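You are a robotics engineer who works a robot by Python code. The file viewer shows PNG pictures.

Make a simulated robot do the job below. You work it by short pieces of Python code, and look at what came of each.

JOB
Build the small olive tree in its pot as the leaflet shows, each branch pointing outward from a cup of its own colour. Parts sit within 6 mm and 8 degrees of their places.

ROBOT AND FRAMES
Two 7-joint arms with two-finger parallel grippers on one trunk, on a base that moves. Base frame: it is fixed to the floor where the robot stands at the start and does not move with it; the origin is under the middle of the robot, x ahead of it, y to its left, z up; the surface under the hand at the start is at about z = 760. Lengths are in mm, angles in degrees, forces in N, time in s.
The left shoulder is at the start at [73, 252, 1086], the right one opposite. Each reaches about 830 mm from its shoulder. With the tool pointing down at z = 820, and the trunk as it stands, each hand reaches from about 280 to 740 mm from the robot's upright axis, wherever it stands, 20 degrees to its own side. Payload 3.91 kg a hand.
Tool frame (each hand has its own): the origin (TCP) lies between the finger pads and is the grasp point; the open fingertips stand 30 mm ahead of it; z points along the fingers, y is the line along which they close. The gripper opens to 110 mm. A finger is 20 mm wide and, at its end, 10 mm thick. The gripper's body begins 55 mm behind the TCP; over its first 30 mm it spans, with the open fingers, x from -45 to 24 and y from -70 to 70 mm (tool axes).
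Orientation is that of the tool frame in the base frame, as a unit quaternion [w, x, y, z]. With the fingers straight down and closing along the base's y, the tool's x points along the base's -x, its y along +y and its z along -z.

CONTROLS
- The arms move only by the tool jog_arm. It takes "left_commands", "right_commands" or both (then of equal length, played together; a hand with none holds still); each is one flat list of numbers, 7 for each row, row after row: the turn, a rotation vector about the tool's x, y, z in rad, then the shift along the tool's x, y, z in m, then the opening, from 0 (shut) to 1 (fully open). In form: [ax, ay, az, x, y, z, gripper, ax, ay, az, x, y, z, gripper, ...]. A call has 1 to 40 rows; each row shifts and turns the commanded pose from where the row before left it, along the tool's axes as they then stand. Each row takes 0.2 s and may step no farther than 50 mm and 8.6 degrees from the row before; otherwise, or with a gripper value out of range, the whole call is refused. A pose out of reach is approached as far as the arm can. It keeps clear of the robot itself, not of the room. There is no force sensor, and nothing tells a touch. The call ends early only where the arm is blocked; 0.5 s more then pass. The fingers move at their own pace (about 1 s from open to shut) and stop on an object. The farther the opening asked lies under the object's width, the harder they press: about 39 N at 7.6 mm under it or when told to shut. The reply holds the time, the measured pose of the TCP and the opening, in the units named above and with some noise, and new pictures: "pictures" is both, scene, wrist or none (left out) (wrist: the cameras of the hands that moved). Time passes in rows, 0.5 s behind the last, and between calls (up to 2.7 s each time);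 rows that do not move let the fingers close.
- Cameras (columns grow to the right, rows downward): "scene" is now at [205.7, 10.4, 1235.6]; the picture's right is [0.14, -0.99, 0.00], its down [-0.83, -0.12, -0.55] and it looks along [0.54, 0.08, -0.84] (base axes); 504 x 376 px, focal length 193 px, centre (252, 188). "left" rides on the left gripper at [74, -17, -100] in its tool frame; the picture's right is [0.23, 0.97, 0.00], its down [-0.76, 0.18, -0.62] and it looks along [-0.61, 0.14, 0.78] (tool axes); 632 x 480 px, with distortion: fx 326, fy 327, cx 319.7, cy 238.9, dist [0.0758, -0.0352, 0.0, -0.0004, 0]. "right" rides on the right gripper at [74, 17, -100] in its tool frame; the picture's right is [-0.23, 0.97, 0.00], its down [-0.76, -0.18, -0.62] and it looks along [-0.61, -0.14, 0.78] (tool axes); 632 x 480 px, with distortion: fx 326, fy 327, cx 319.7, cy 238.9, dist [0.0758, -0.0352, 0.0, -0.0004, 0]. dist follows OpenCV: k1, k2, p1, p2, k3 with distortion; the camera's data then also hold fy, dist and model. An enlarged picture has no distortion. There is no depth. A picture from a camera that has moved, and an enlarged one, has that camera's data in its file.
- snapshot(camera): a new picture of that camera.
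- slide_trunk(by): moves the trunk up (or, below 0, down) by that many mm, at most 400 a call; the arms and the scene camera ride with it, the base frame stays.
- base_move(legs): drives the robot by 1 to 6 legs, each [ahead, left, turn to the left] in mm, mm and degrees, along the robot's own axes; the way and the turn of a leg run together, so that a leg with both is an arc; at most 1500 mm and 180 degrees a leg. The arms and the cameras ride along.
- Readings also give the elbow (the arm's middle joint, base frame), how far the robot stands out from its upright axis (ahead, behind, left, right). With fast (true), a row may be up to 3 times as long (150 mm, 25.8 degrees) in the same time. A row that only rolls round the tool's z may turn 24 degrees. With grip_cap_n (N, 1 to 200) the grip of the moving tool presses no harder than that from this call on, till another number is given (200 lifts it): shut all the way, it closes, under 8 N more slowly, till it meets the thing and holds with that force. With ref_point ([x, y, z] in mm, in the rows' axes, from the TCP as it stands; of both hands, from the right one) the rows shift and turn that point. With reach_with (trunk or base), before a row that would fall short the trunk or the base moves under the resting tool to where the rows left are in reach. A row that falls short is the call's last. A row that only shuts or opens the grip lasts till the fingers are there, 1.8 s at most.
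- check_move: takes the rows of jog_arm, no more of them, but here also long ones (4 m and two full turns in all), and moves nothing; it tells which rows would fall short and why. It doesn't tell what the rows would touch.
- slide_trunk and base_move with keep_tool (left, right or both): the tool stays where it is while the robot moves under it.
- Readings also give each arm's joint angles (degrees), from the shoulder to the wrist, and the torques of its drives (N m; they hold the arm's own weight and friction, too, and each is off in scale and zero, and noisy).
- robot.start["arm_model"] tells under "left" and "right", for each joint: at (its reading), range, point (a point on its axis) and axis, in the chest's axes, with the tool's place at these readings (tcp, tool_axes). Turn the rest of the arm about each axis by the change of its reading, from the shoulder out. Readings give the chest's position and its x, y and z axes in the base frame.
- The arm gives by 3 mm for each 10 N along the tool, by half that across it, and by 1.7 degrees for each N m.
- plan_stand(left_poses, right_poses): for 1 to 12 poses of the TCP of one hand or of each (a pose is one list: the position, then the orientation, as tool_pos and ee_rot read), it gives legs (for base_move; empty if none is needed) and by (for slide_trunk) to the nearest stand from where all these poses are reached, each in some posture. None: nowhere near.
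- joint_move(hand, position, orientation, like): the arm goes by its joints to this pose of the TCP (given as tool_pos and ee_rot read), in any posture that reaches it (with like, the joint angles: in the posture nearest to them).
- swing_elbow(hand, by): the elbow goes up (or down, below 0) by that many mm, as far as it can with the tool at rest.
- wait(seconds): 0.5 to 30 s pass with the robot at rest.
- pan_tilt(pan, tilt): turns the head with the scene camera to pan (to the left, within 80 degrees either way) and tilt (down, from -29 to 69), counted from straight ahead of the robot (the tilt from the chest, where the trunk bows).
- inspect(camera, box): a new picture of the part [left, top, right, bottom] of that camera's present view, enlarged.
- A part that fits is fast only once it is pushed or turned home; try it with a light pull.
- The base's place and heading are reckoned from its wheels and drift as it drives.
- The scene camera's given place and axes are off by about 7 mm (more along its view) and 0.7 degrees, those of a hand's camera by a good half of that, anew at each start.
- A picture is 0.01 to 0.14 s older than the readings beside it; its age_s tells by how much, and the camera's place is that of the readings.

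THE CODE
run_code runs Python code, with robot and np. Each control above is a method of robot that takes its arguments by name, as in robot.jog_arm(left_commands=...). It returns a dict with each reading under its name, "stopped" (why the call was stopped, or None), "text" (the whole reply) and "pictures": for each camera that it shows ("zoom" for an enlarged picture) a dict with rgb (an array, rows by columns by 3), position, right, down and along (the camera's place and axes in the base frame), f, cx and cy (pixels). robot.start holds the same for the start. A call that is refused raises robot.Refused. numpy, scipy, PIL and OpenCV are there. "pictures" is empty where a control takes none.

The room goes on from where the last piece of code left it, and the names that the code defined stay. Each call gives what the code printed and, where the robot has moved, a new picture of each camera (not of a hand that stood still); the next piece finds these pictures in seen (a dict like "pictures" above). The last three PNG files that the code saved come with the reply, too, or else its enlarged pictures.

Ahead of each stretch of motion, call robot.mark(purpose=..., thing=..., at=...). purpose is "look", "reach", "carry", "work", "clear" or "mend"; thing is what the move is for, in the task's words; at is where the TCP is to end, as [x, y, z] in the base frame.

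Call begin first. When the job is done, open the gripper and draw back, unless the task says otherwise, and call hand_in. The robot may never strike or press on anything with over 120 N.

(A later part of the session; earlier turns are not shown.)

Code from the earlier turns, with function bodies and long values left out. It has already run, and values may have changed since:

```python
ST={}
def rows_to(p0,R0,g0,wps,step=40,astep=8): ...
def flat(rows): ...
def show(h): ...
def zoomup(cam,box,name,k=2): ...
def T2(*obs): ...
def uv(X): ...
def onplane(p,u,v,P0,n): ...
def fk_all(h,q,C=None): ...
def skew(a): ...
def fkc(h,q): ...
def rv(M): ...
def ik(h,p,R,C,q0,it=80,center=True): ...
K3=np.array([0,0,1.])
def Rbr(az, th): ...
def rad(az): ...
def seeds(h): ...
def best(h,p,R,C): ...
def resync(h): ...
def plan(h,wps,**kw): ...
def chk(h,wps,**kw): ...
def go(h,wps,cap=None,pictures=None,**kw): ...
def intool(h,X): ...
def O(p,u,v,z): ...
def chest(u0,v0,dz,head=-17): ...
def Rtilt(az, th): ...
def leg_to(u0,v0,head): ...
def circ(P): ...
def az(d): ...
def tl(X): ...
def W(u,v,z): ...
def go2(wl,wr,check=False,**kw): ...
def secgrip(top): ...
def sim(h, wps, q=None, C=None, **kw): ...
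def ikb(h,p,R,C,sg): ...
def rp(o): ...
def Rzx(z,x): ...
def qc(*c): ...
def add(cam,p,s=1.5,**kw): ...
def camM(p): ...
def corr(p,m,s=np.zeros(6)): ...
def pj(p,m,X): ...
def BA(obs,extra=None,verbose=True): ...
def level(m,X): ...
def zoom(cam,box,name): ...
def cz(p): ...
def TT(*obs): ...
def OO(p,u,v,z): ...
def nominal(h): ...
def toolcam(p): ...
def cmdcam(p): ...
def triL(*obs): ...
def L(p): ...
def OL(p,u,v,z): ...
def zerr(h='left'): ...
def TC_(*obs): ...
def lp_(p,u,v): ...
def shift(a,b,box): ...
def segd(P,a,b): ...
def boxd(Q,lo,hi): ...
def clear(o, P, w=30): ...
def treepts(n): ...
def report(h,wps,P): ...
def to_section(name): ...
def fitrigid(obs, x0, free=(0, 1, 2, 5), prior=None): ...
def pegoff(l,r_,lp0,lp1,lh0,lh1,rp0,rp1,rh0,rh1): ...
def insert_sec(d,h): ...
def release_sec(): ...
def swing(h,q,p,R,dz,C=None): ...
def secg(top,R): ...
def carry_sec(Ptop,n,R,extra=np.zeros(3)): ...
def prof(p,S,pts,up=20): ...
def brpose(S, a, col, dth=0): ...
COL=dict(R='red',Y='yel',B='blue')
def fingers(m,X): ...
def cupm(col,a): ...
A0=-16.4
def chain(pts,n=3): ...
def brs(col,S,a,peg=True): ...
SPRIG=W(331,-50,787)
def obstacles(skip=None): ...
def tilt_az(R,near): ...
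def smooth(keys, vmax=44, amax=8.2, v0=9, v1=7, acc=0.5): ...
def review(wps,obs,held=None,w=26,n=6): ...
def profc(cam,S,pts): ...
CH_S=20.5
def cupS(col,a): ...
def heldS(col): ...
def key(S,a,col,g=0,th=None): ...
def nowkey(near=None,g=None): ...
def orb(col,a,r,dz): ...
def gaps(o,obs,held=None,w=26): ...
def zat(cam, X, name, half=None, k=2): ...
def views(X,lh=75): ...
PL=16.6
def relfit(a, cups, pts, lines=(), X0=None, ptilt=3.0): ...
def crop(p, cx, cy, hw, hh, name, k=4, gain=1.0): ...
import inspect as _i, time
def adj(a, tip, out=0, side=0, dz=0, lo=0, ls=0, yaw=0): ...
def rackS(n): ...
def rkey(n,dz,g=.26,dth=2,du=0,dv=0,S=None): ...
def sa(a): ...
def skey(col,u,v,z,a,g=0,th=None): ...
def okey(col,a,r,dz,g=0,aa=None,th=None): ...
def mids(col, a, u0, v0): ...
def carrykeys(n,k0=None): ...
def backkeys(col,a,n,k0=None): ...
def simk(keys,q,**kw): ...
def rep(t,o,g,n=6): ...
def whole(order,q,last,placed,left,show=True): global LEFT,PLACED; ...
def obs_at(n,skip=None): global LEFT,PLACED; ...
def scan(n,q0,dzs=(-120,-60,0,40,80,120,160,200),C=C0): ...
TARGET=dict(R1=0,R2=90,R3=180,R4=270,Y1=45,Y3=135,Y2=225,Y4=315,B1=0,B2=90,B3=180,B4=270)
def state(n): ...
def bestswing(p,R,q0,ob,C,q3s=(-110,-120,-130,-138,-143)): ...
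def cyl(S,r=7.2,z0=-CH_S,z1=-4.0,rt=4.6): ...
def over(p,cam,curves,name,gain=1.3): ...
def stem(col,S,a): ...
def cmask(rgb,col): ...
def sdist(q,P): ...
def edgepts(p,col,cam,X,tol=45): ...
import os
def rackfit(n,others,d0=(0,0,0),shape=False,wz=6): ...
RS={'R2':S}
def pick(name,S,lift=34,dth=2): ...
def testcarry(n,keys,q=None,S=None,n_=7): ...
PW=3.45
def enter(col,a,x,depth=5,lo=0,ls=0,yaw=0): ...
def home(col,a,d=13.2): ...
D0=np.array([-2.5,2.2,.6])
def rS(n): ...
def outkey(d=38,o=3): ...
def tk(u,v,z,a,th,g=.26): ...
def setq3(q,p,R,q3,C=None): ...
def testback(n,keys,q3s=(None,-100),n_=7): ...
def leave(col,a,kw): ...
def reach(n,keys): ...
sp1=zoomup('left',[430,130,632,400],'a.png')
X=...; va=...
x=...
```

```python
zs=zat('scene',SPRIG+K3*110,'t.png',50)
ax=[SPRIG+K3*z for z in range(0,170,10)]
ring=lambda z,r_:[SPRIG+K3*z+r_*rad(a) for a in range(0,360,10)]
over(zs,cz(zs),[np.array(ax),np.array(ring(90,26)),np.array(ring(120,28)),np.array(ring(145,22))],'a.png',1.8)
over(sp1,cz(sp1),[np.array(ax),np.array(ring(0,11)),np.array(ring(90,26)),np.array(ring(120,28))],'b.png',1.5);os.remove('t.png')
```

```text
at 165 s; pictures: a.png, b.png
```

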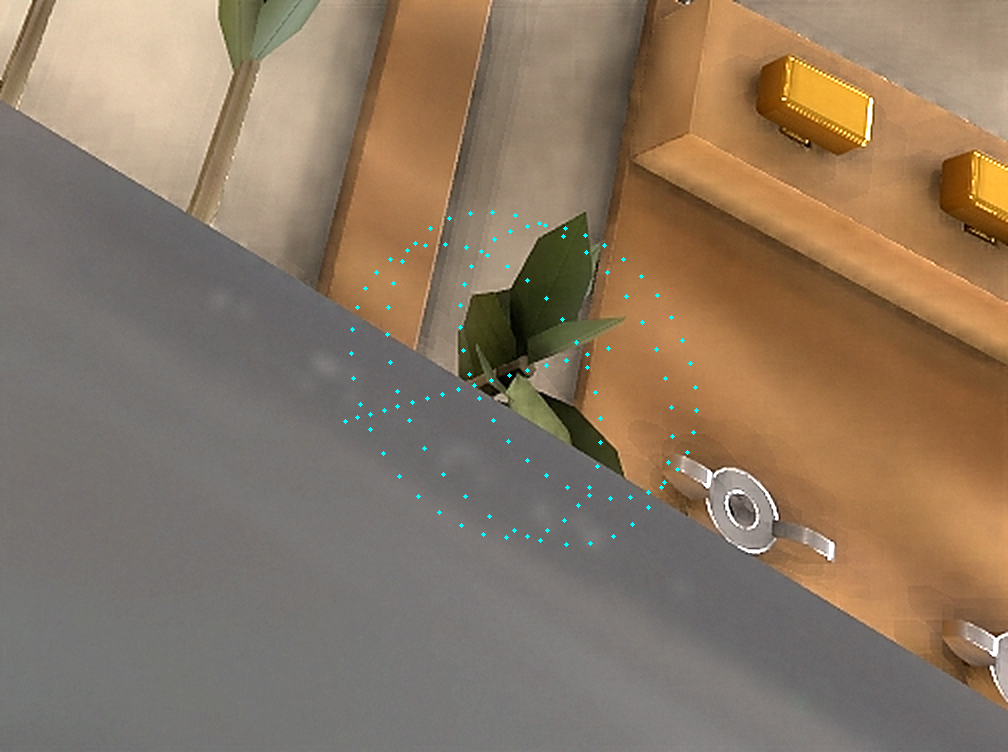

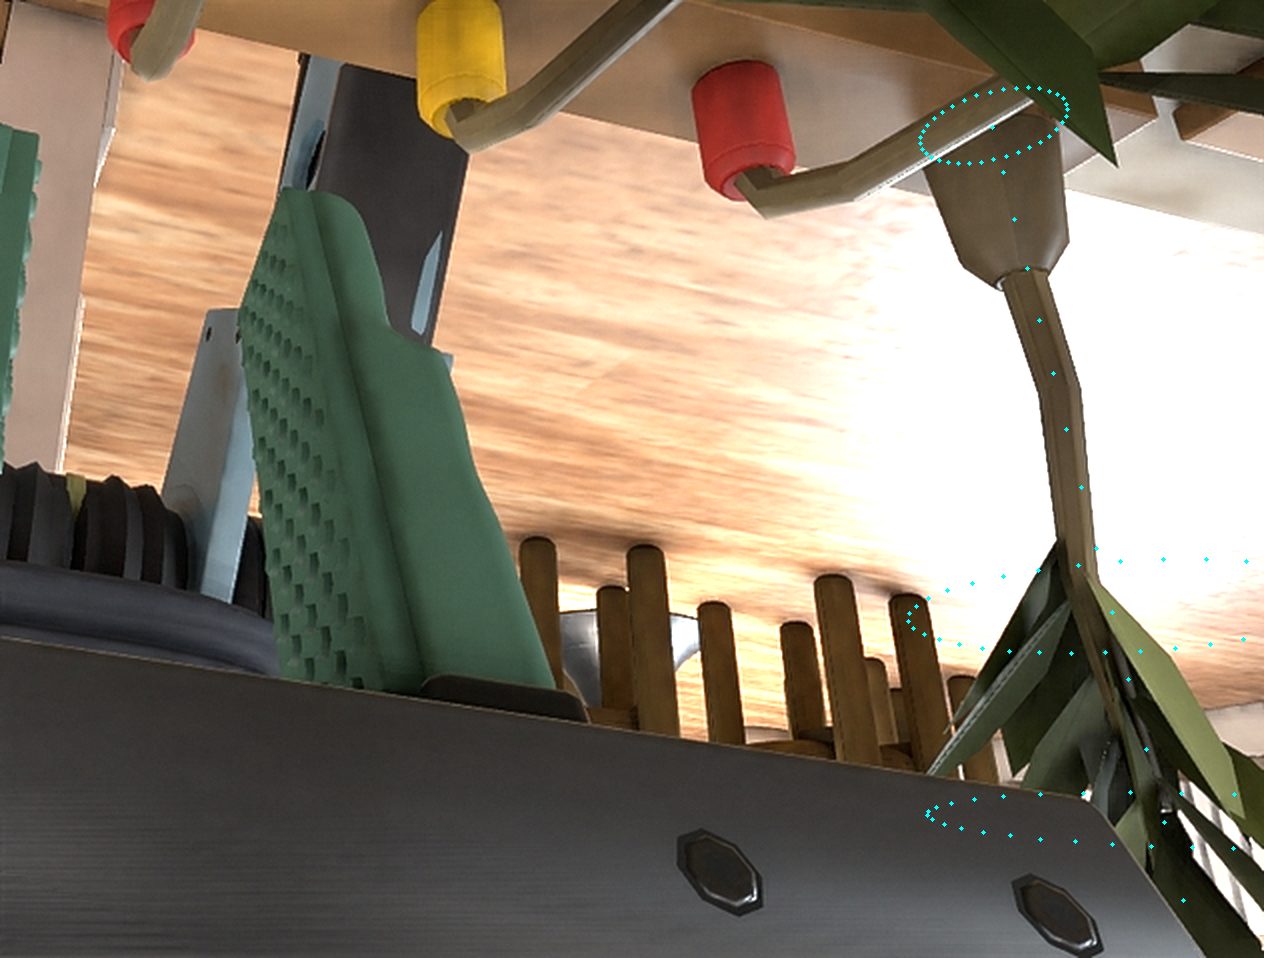

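```python
src=_i.getsource(obstacles).replace("((12,12),(35,7),(60,5),(90,26),(120,28),(145,22))","((12,12),(35,7),(60,5),(85,10),(100,20),(115,28),(135,26),(152,18))");exec(src)
kw=outkey();print(uv(kw[0]),kw[1:])
S=rS('R4')
kb=[kw,tk(414,480,1064,-168,25),tk(440,400,1060,-125,25),tk(440,230,1020,-62,25),tk(400,50,935,-6,27),rkey('R4',45,S=S,du=14,dv=3)]
testback('R4',kb,n_=8)
o=simk(kb,ST['left_joint angles']);print(max(x_[0][3] for x_ in o))
o2=simk([kb[-1],rkey('R4',18,S=S,du=4),rkey('R4',0,S=S)],o[-1][0]);rep('down',o2,gaps(o2,obs_at('R4','R4'),None,26),8)
keys=[rkey('R4',0,0,S=S),rkey('R4',28,0,S=S),rkey('R4',80,0,dth=1,dv=14,du=16,S=S),skey('red',430,190,970,-42),okey('red',270,110,36),okey('red',270,60,33),okey('red',270,29,32)]
testcarry('R4',keys,o2[-1][0])
```

```text
[ 415.25  509.01 1048.09] (-196.39999999999998, np.float64(24.300000000000004), 0.24)
back 26 end [ 102    0 -115   86  -63   68   77] elb [ 426  281 1184] mg 3.9 ik 0.0 fing-placed:14@0 fing-sprig:17@25 fing-rack:18@23 fing-trunk:28@0 body-sprig:28@25 body-rack:43@25 body-trunk:44@0 cam-rack:48@25
  grip 1 end [  97   -2 -118   81  -66   66   74] elb [ 421  272 1155] mg 21.0 ik 0.0 fing-rack:-3@3 body-rack:2@3 cam-rack:16@3 fing-sprig:21@0 body-sprig:22@2 wrist-rack:78@3 wrist-sprig:86@3 fore-rack:93@3
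back 26 end [ 89   4 -99  86 -80  82  82] elb [ 413  303 1117] mg 3.9 ik 0.0 fing-placed:14@0 fing-sprig:17@25 fing-rack:18@23 fing-trunk:28@0 body-sprig:28@25 body-rack:43@25 body-trunk:44@0 cam-rack:48@25
  grip 1 end [  85    2 -101   81  -82   79   78] elb [ 404  295 1094] mg 25.4 ik 0.0 fing-rack:-3@3 body-rack:2@3 cam-rack:16@3 fing-sprig:21@0 body-sprig:22@2 wrist-rack:78@3 fore-rack:86@3 wrist-sprig:86@3
140.06784202706507
down 4 end [  95   -1 -115   83  -71   68   78] elb [ 418  278 1141] mg 22.2 ik 0.0 cam-rack:8@3 body-rack:8@3 body-sprig:8@3 fing-rack:10@3 fing-sprig:18@0 wrist-sprig:73@3 wrist-rack:78@3 fore-sprig:88@3
carry 20 end [ 127   58 -116  113  -98   98  -37] elb [ 288  581 1277] mg 14.9 ik 0.0 held-rack:1@1 body-sprig:8@0 cam-rack:16@0 fing-sprig:17@2 body-rack:19@0 fing-rack:20@0 held-sprig:32@0
 last 3 end [ 127   58 -116  113  -98   98  -37] elb [ 288  581 1277] mg 16.4 ik 0.0 held-trunk:4@2 fing-trunk:12@2 body-trunk:25@2 held-placed:27@2
 seat 3 end [ 123   58 -117  112 -101   95  -36] elb [ 293  580 1266] mg 17.8 ik 0.0 body-trunk:11@2 fing-trunk:11@0 fing-placed:35@2 fore-trunk:45@2 body-placed:77@2
at 165 s; pictures: none, as the robot has not moved
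```

```python
leave('red',180,kw);reach('R4',kb);NOWAZ=A0
S,d,sh=rackfit('R4',['Y2'],D0,False,6);print(uv(S))
sp2=zoomup('left',[330,90,632,330],'b.png');sp2f=dict(robot.snapshot(camera='left')['pictures']['left'])
zat('scene',SPRIG+K3*110,'c.png',50);
```

```text
left pos [ 544.6  364.1 1049. ] err [-1.33 -1.26  0.91] rot err [ 0.13  0.03 -0.03] grip 26.1 J [137.0, 103.2, -116.2, 133.8, -105.7, 77.1, -146.2]
left pos [ 360.4 -107.5  883.1] err [-2.2  -1.63  1.52] rot err [-0.09  0.24  0.11] grip 28.1 J [100.6, 0.3, -113.1, 86.1, -65.4, 69.6, 78.1]
elbow [ 424.93  285.72 1176.7 ] chest [88.5, 37.6, 1227.2]
R4 offset [-2.65  4.41  0.61] shape [  7.  -20.5  -3.8   4.9] others [0.15 0.01] inliers 0.28
[328.35   3.61 807.61]
at 173 s; pictures: scene, left, a.png, b.png, c.png
```

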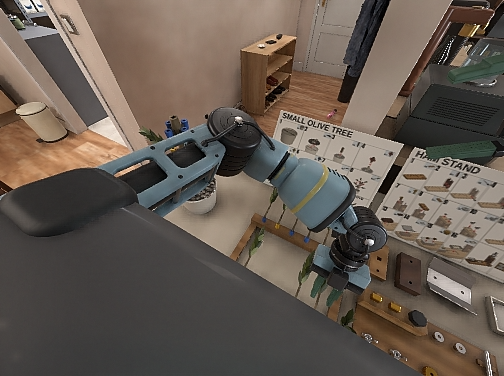

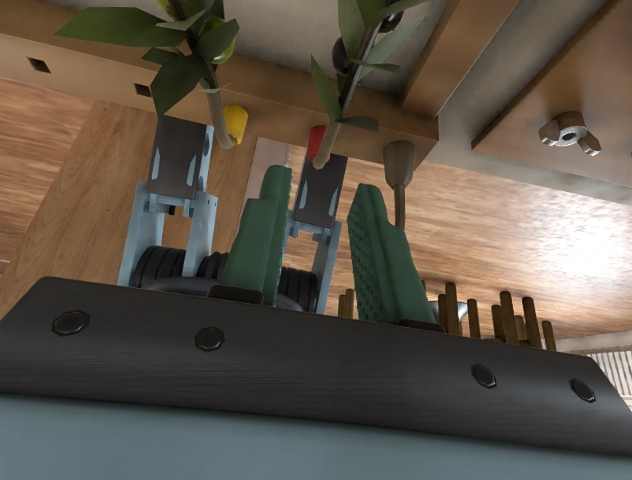

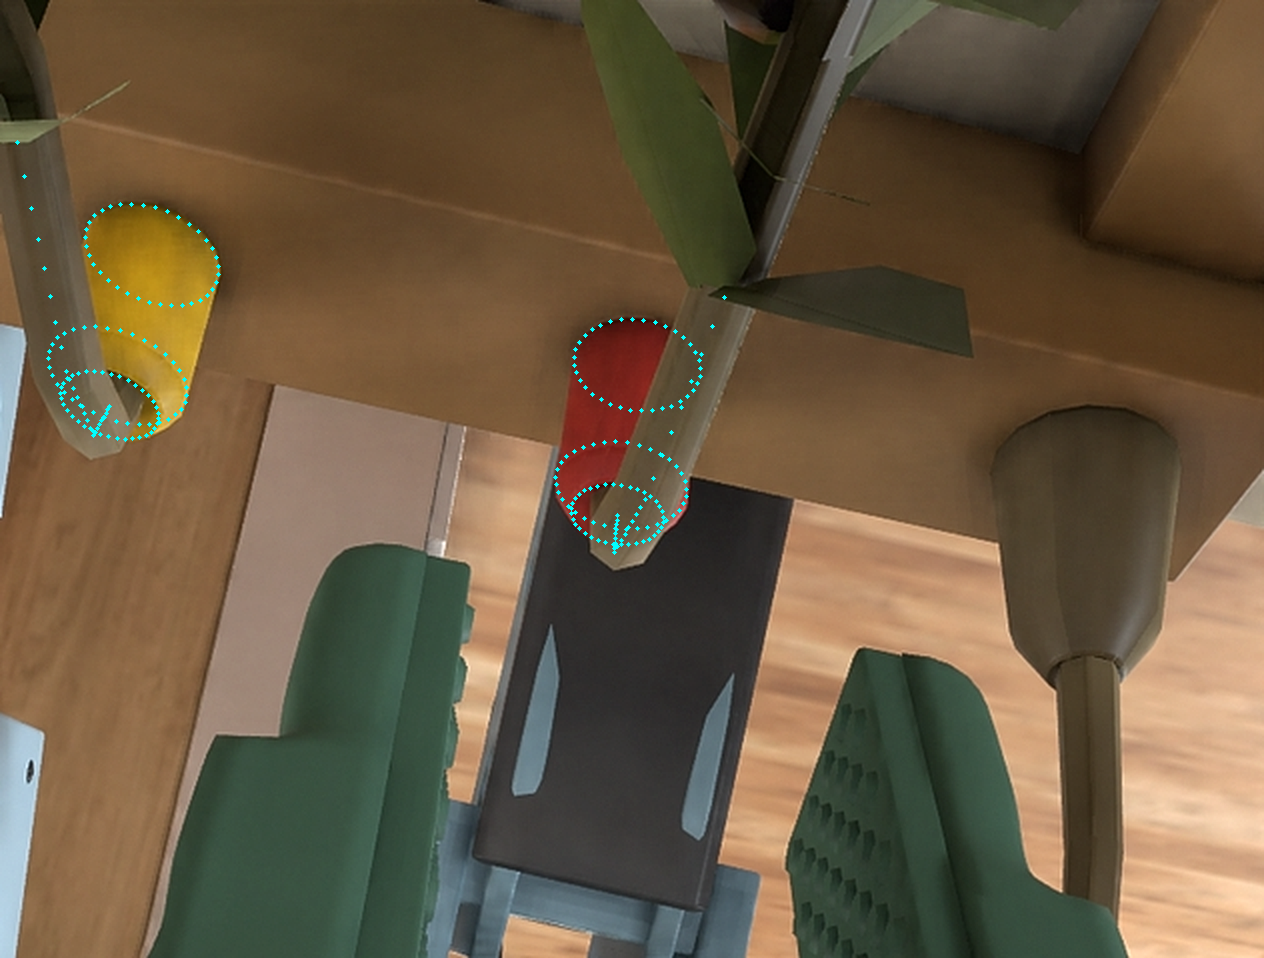

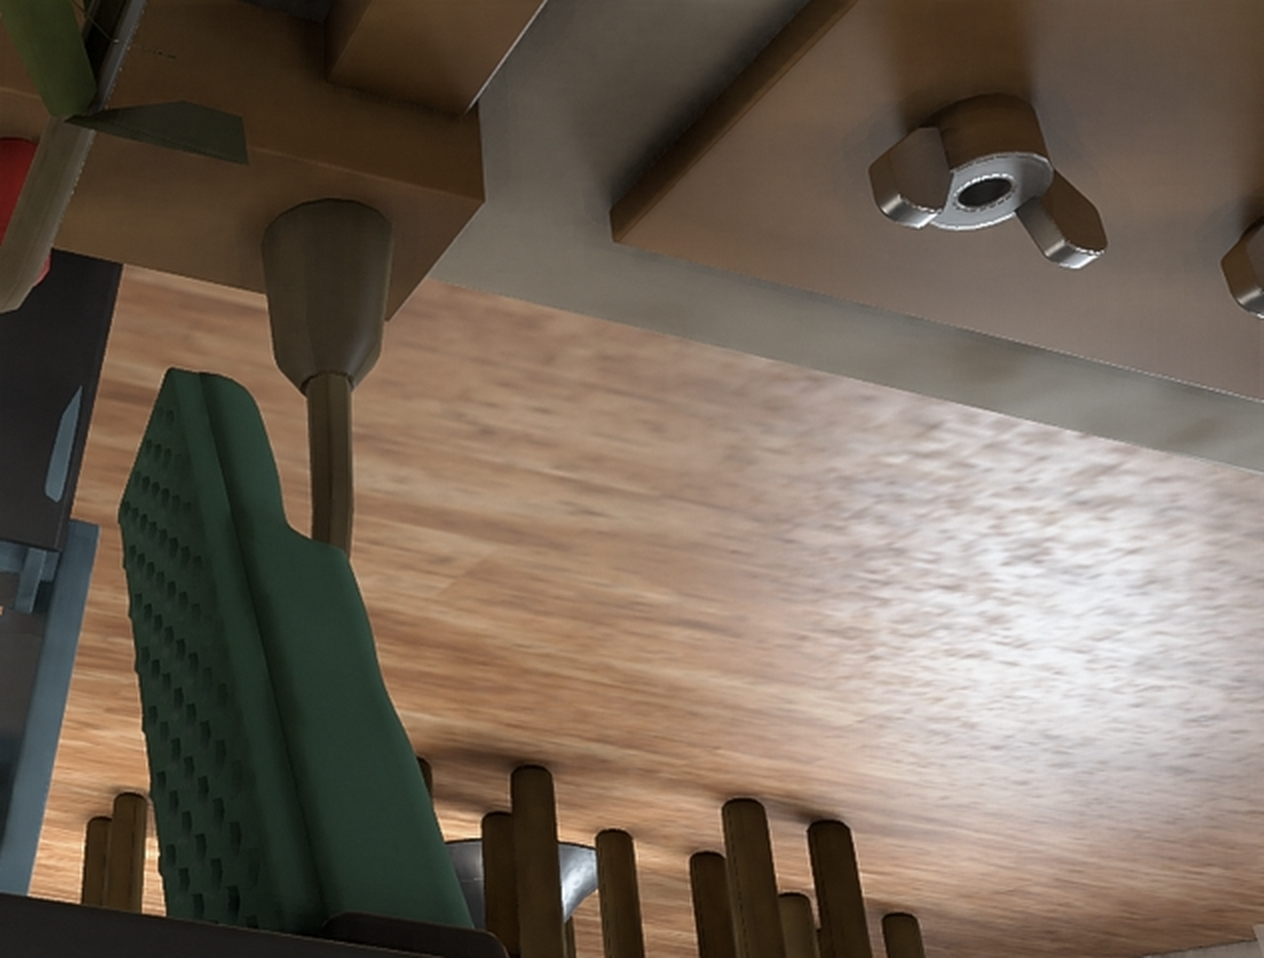

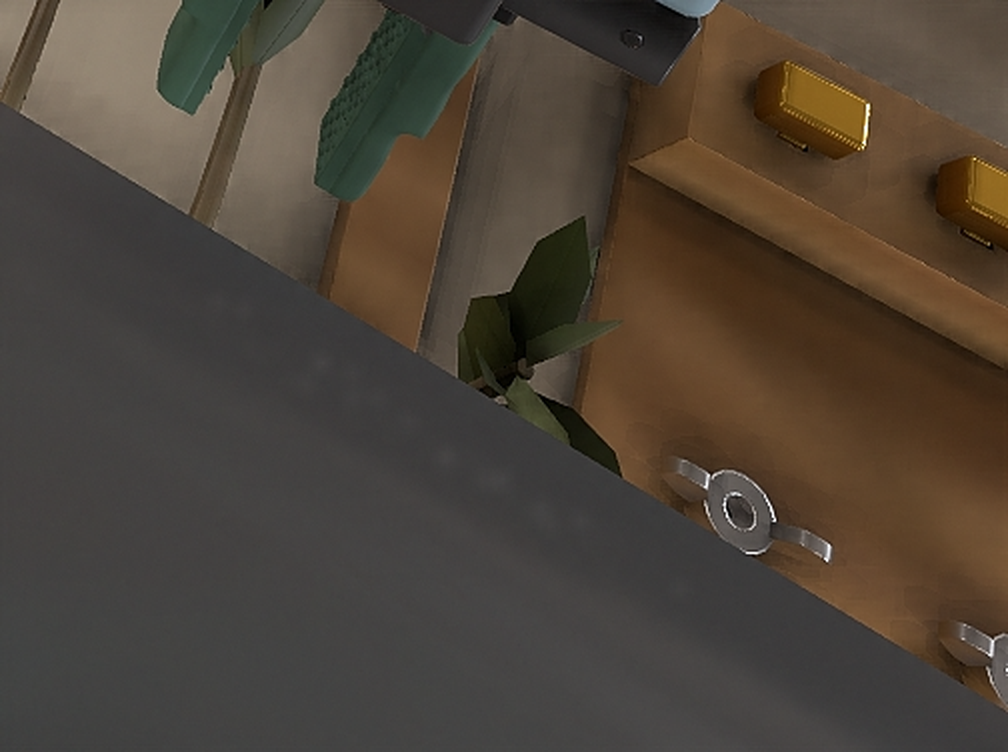

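```python
RS['R4']=S
zg=pick('R4',S,lift=30)
zl=zoomup('left',[250,90,410,250],'b.png');zat('scene',SPRIG+K3*110,'c.png',50);
```

```text
left pos [ 347.9 -102.8  838.2] err [-0.94 -0.31  1.62] rot err [-0.03  0.24 -0.14] grip 5.5 J [96.0, -1.1, -116.1, 83.9, -68.5, 66.3, 77.6]
left pos [ 347.8 -103.8  868.4] err [-1.04 -1.31  1.82] rot err [-0.12  0.25  0.  ] grip 5.5 J [99.1, -0.2, -114.2, 87.3, -67.1, 67.7, 79.6]
at 176 s; pictures: scene, left, a.png, b.png, c.png
```

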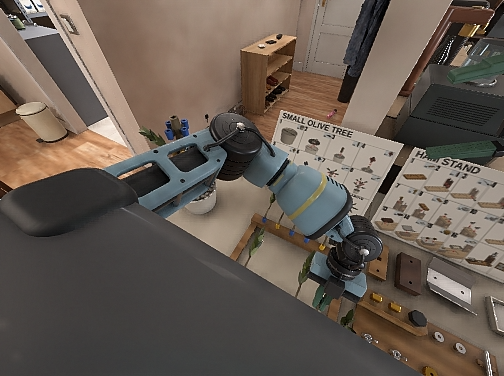

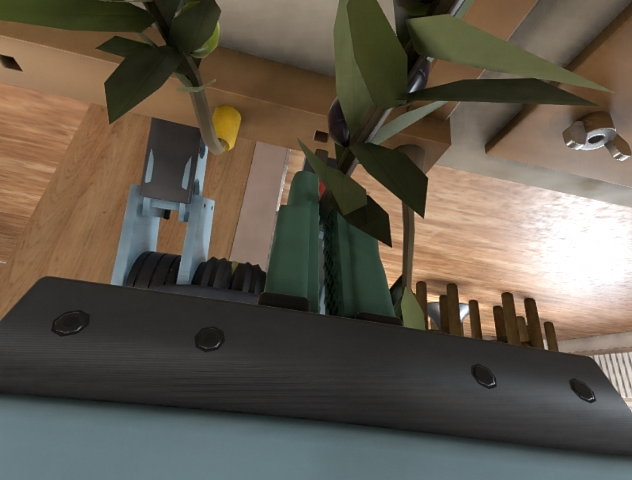

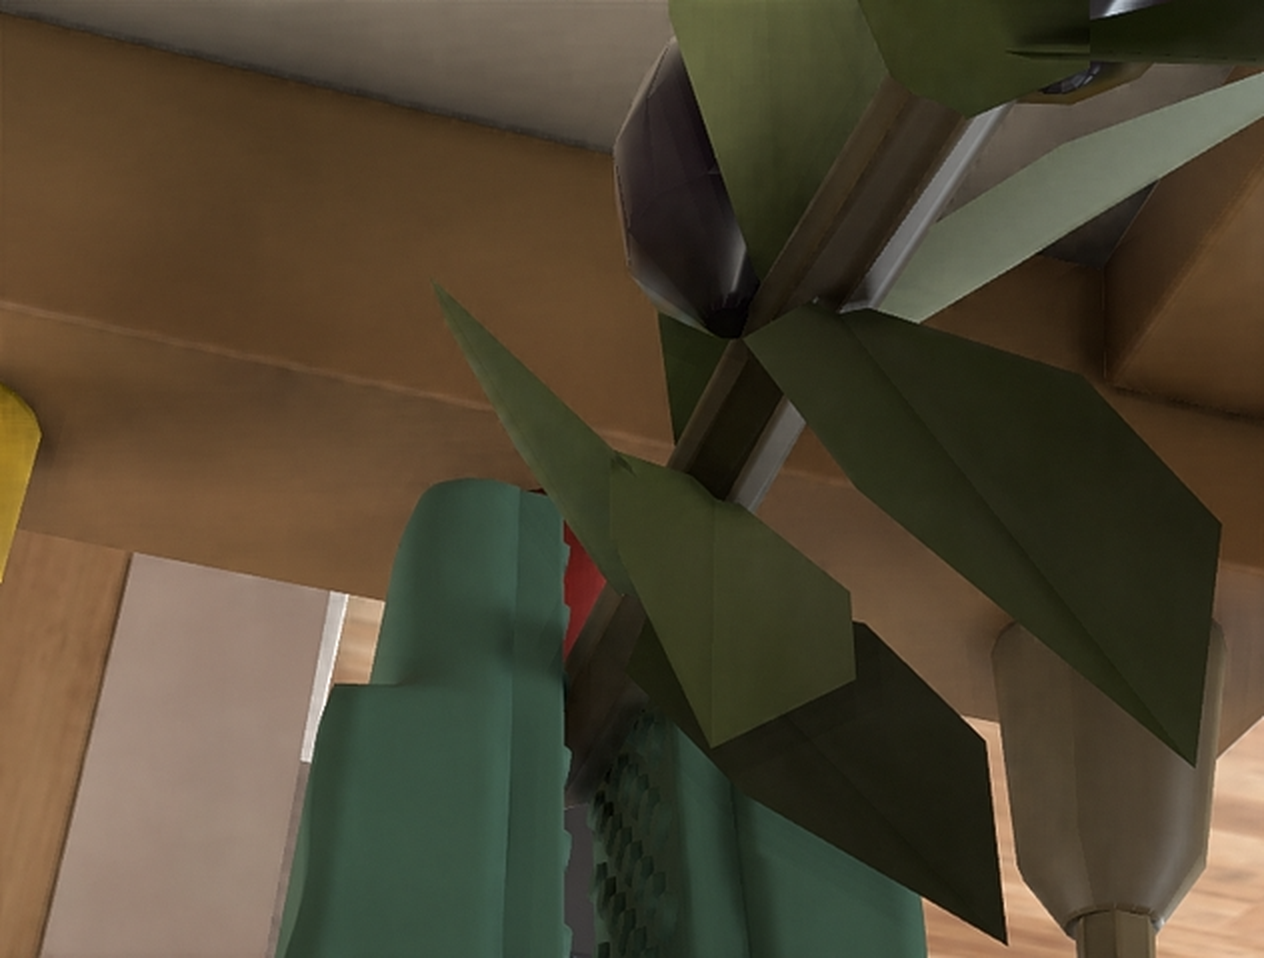

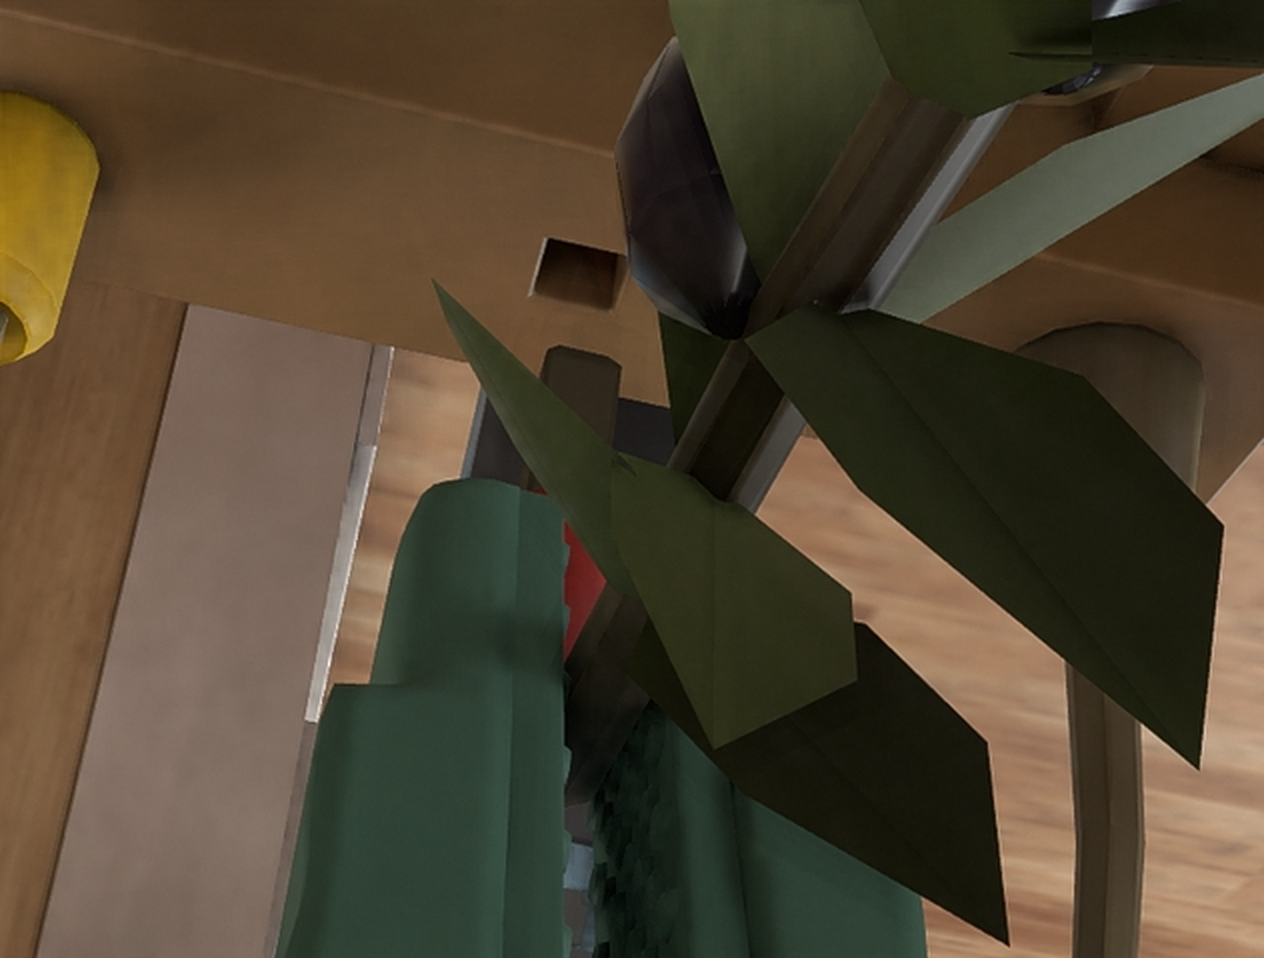

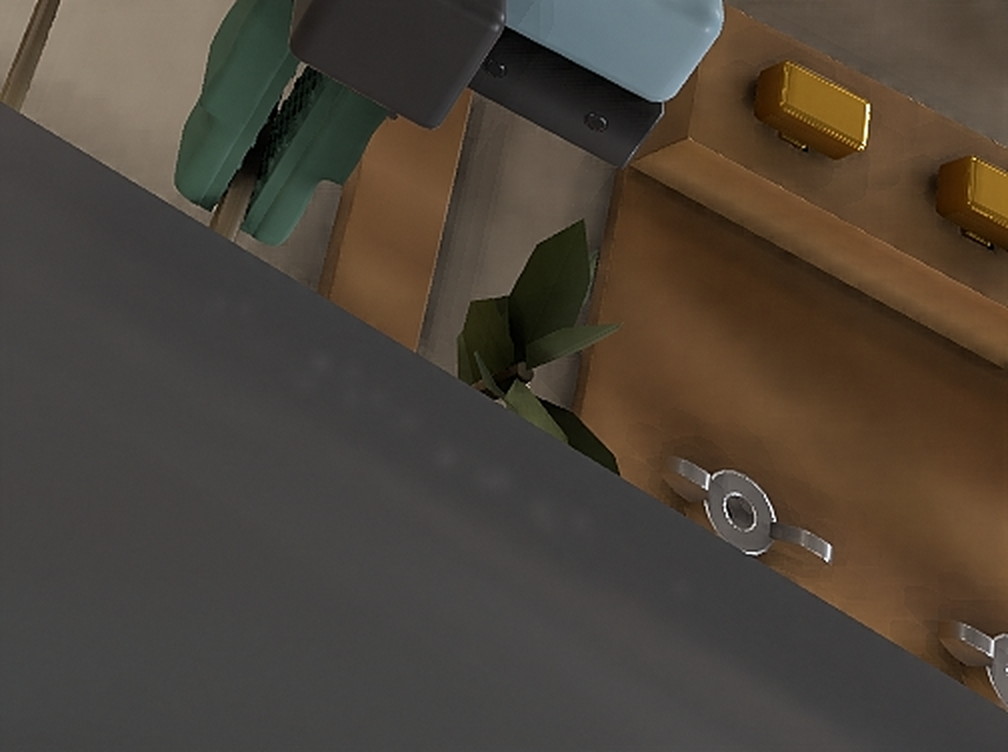

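```python
def carry(n,keys,mingap=12,skip=('held-rack',)):
    global NOWAZ,X
    col=COL[n[0]];a=TARGET[n];wp=smooth(keys);o=sim('left',wp);g=gaps(o[:-3],obstacles(),heldS(col),6);rep('c',o,g,8)
    t=robot.check_move(left_commands=flat(plan('left',wp)[0]))['text'];print(t)
    if 'every row' in t and min(v[0] for k,v in g.items() if k not in skip)>=mingap and len(wp)<=40:
        go('left',wp);NOWAZ=keys[-1][1];X=cupS(col,a)-K3*CH_S
        return zoomup('left',[250,90,410,250],'a.png'),zat('scene',X+K3*12,'b.png'),zat('right',X+K3*12,'c.png')
    print('NOT MOVED')
keys=[nowkey(),rkey('R4',62,0,dth=2,dv=2,du=8,S=S),rkey('R4',105,0,dth=1,dv=30,du=26,S=S),skey('red',430,190,975,-42),okey('red',270,115,36),okey('red',270,60,33),okey('red',270,29,32)]
va=carry('R4',keys)
```

```text
c 20 end [ 128   58 -118  113  -98   97  -37] elb [ 288  580 1282] mg 15.9 ik 0.0 held-rack:1@0 body-sprig:15@0 fing-sprig:16@1 fing-rack:29@0 held-sprig:31@1 held-trunk:35@16 cam-rack:40@0 body-rack:45@0
every row is in reach
left pos [ 603.6  278.3 1048.3] err [-1.16 -0.34  1.51] rot err [0.16 0.03 0.02] grip 5.5 J [126.2, 58.0, -116.3, 112.6, -98.4, 98.2, -36.9]
at 180 s; pictures: scene, left, a.png, b.png, c.png
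```

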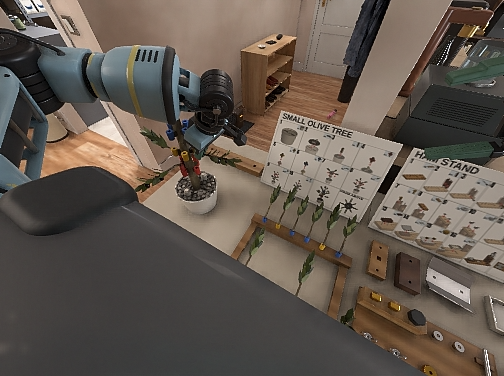

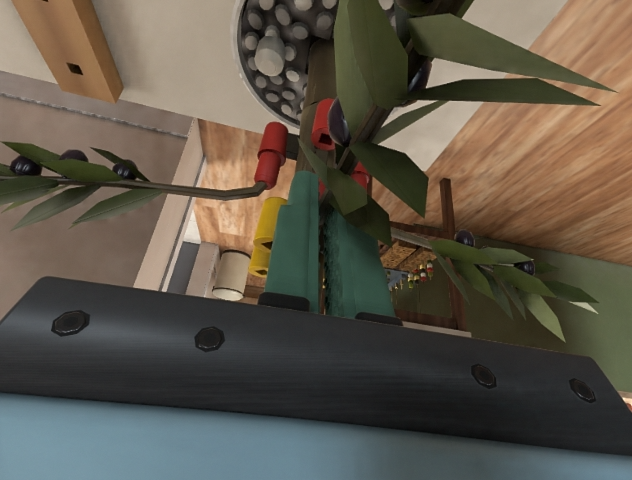

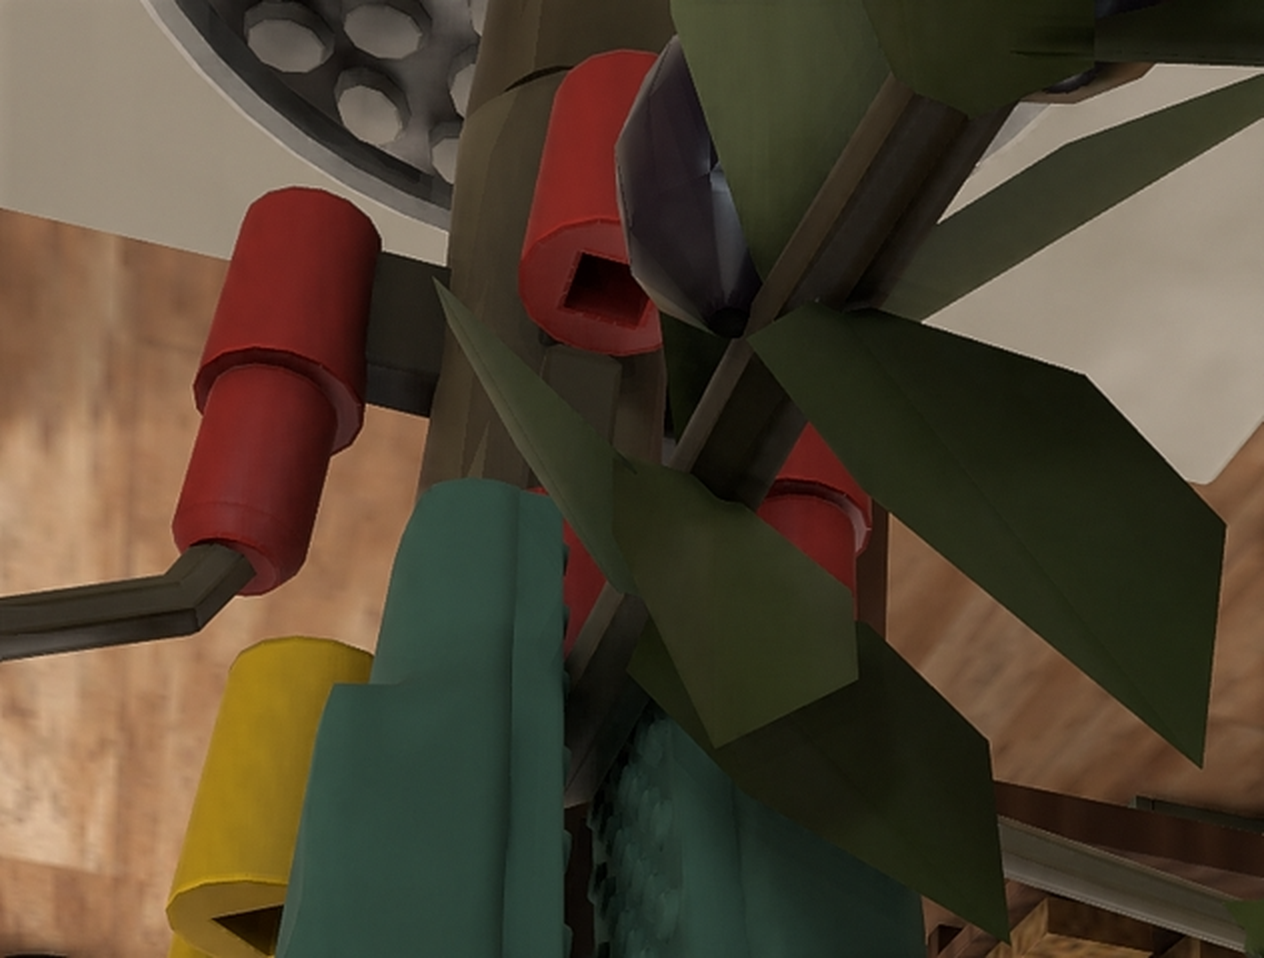

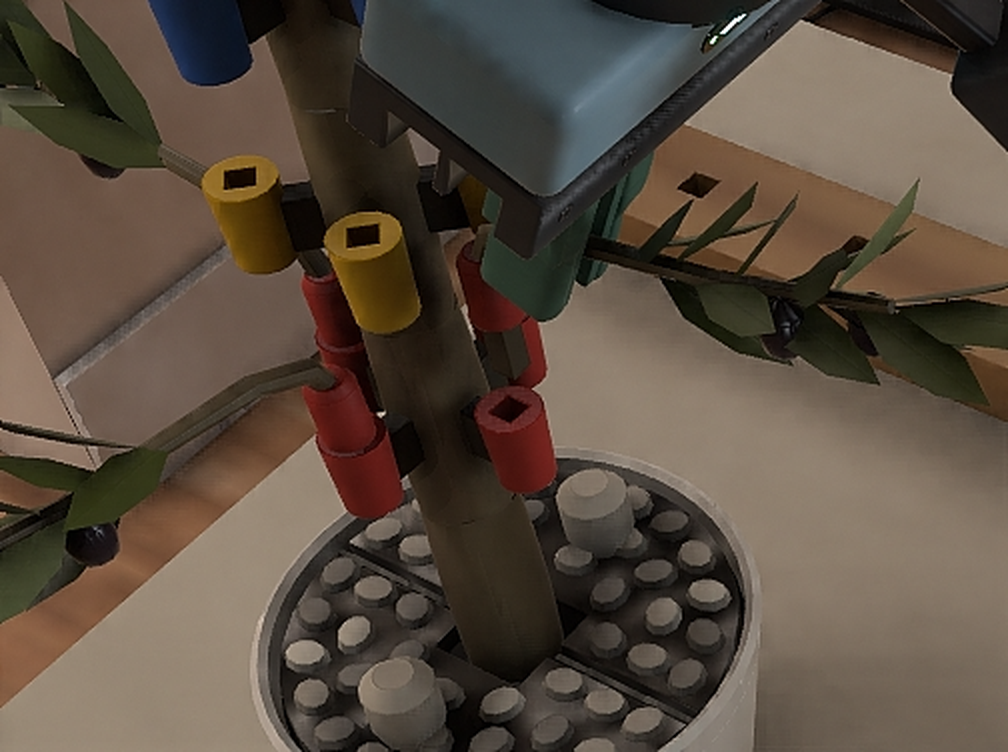

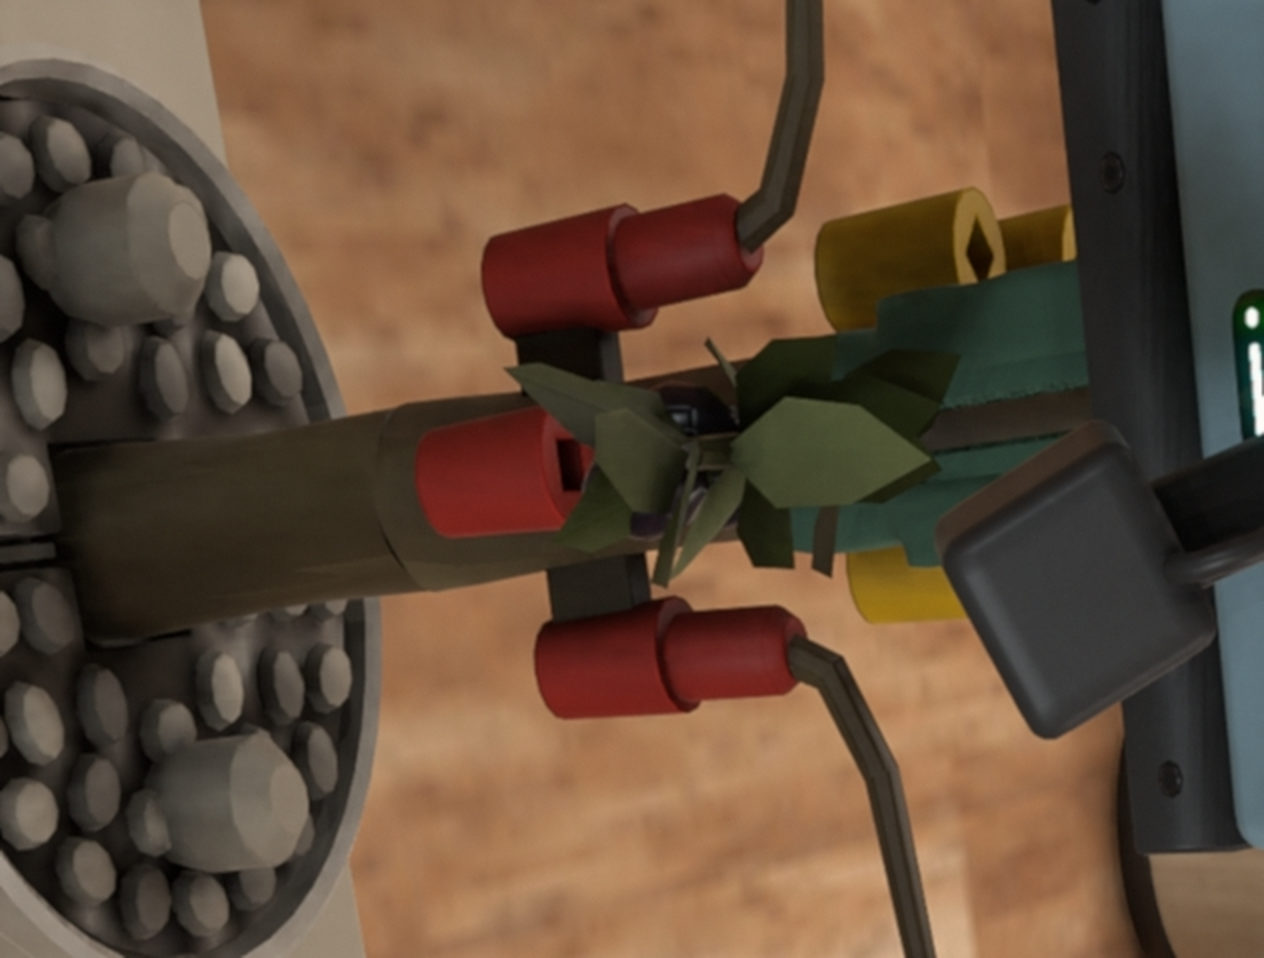

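```python
crop(va[0],590,320,100,100,'a.png',5,2.4);crop(va[1],510,380,60,60,'b.png',8,3.0)
```

```text
at 180 s; pictures: a.png, b.png
```

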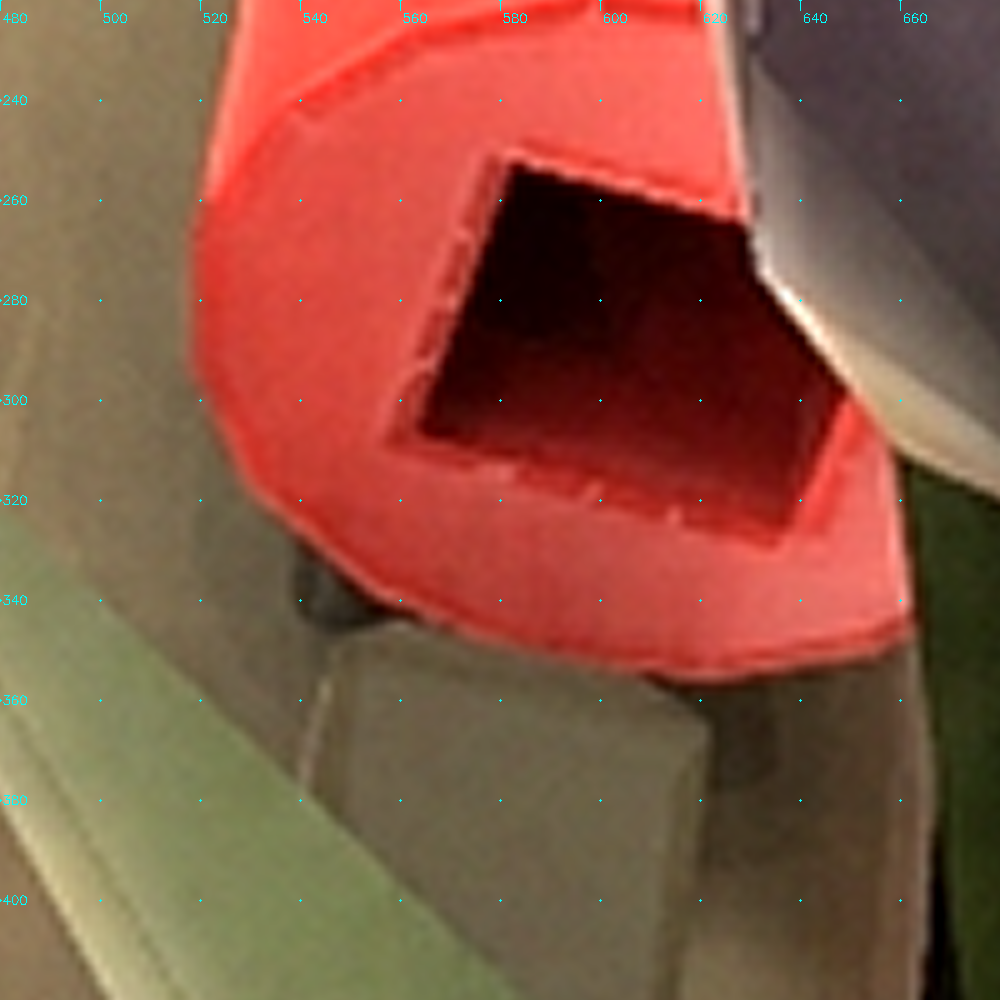

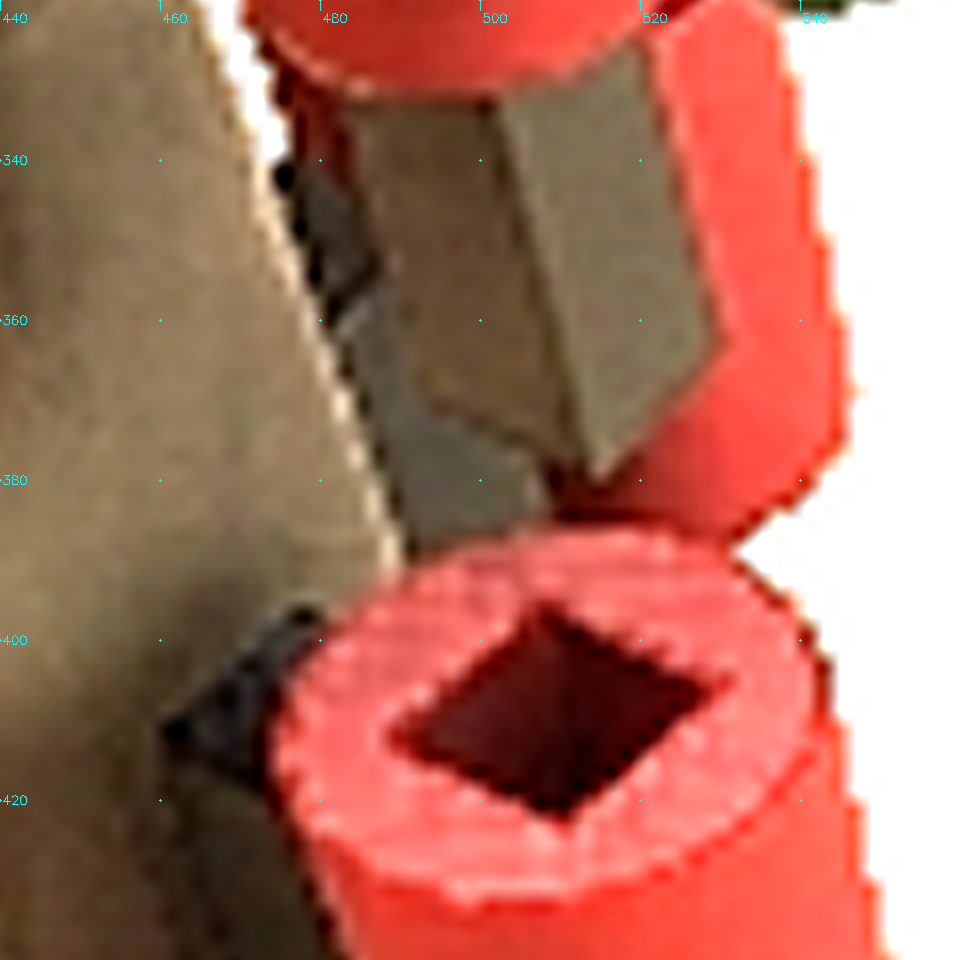

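```python
x,H=relfit(A0+270,[(va[0],609.5,289),(va[1],*qc((489,412),(508,395),(529.5,406),(510,423))),(va[2],570,465)],
 [(va[0],(PW,PW,-PL),547,349),(va[0],(PW,-PW,-PL),622,365),(va[1],(-PW,-PW,-PL),492,369.5),(va[1],(PW,PW,-PL),530,363)],
 [(va[1],504,340),(va[0],571,440)],X0=X)
if abs(x[0])<4 and abs(x[1])<4 and 12<x[2]<19: vb=enter('red',270,x,lo=-.6)
```

```text
cup [493.47 477.01 966.34] | peg out 2.68 side 2.43 up 14.65 | lean out 1.1 side 0.5 yaw 0.1 sd [0.29 0.14 0.28 2.01 1.49 1.35] res [ 0.1  0.   0.1  0.1  0.2  0.1  0.1  0.  -0.1  0.2]
left pos [ 602.   280.9 1027.8] err [-1.39 -1.68  0.31] rot err [ 0.05  0.22 -0.02] grip 5.5 J [123.9, 58.8, -116.9, 112.9, -100.2, 96.0, -36.5]
zerr 0.3071129098939309
at 182 s; pictures: scene, left, a.png, b.png, c.png
```

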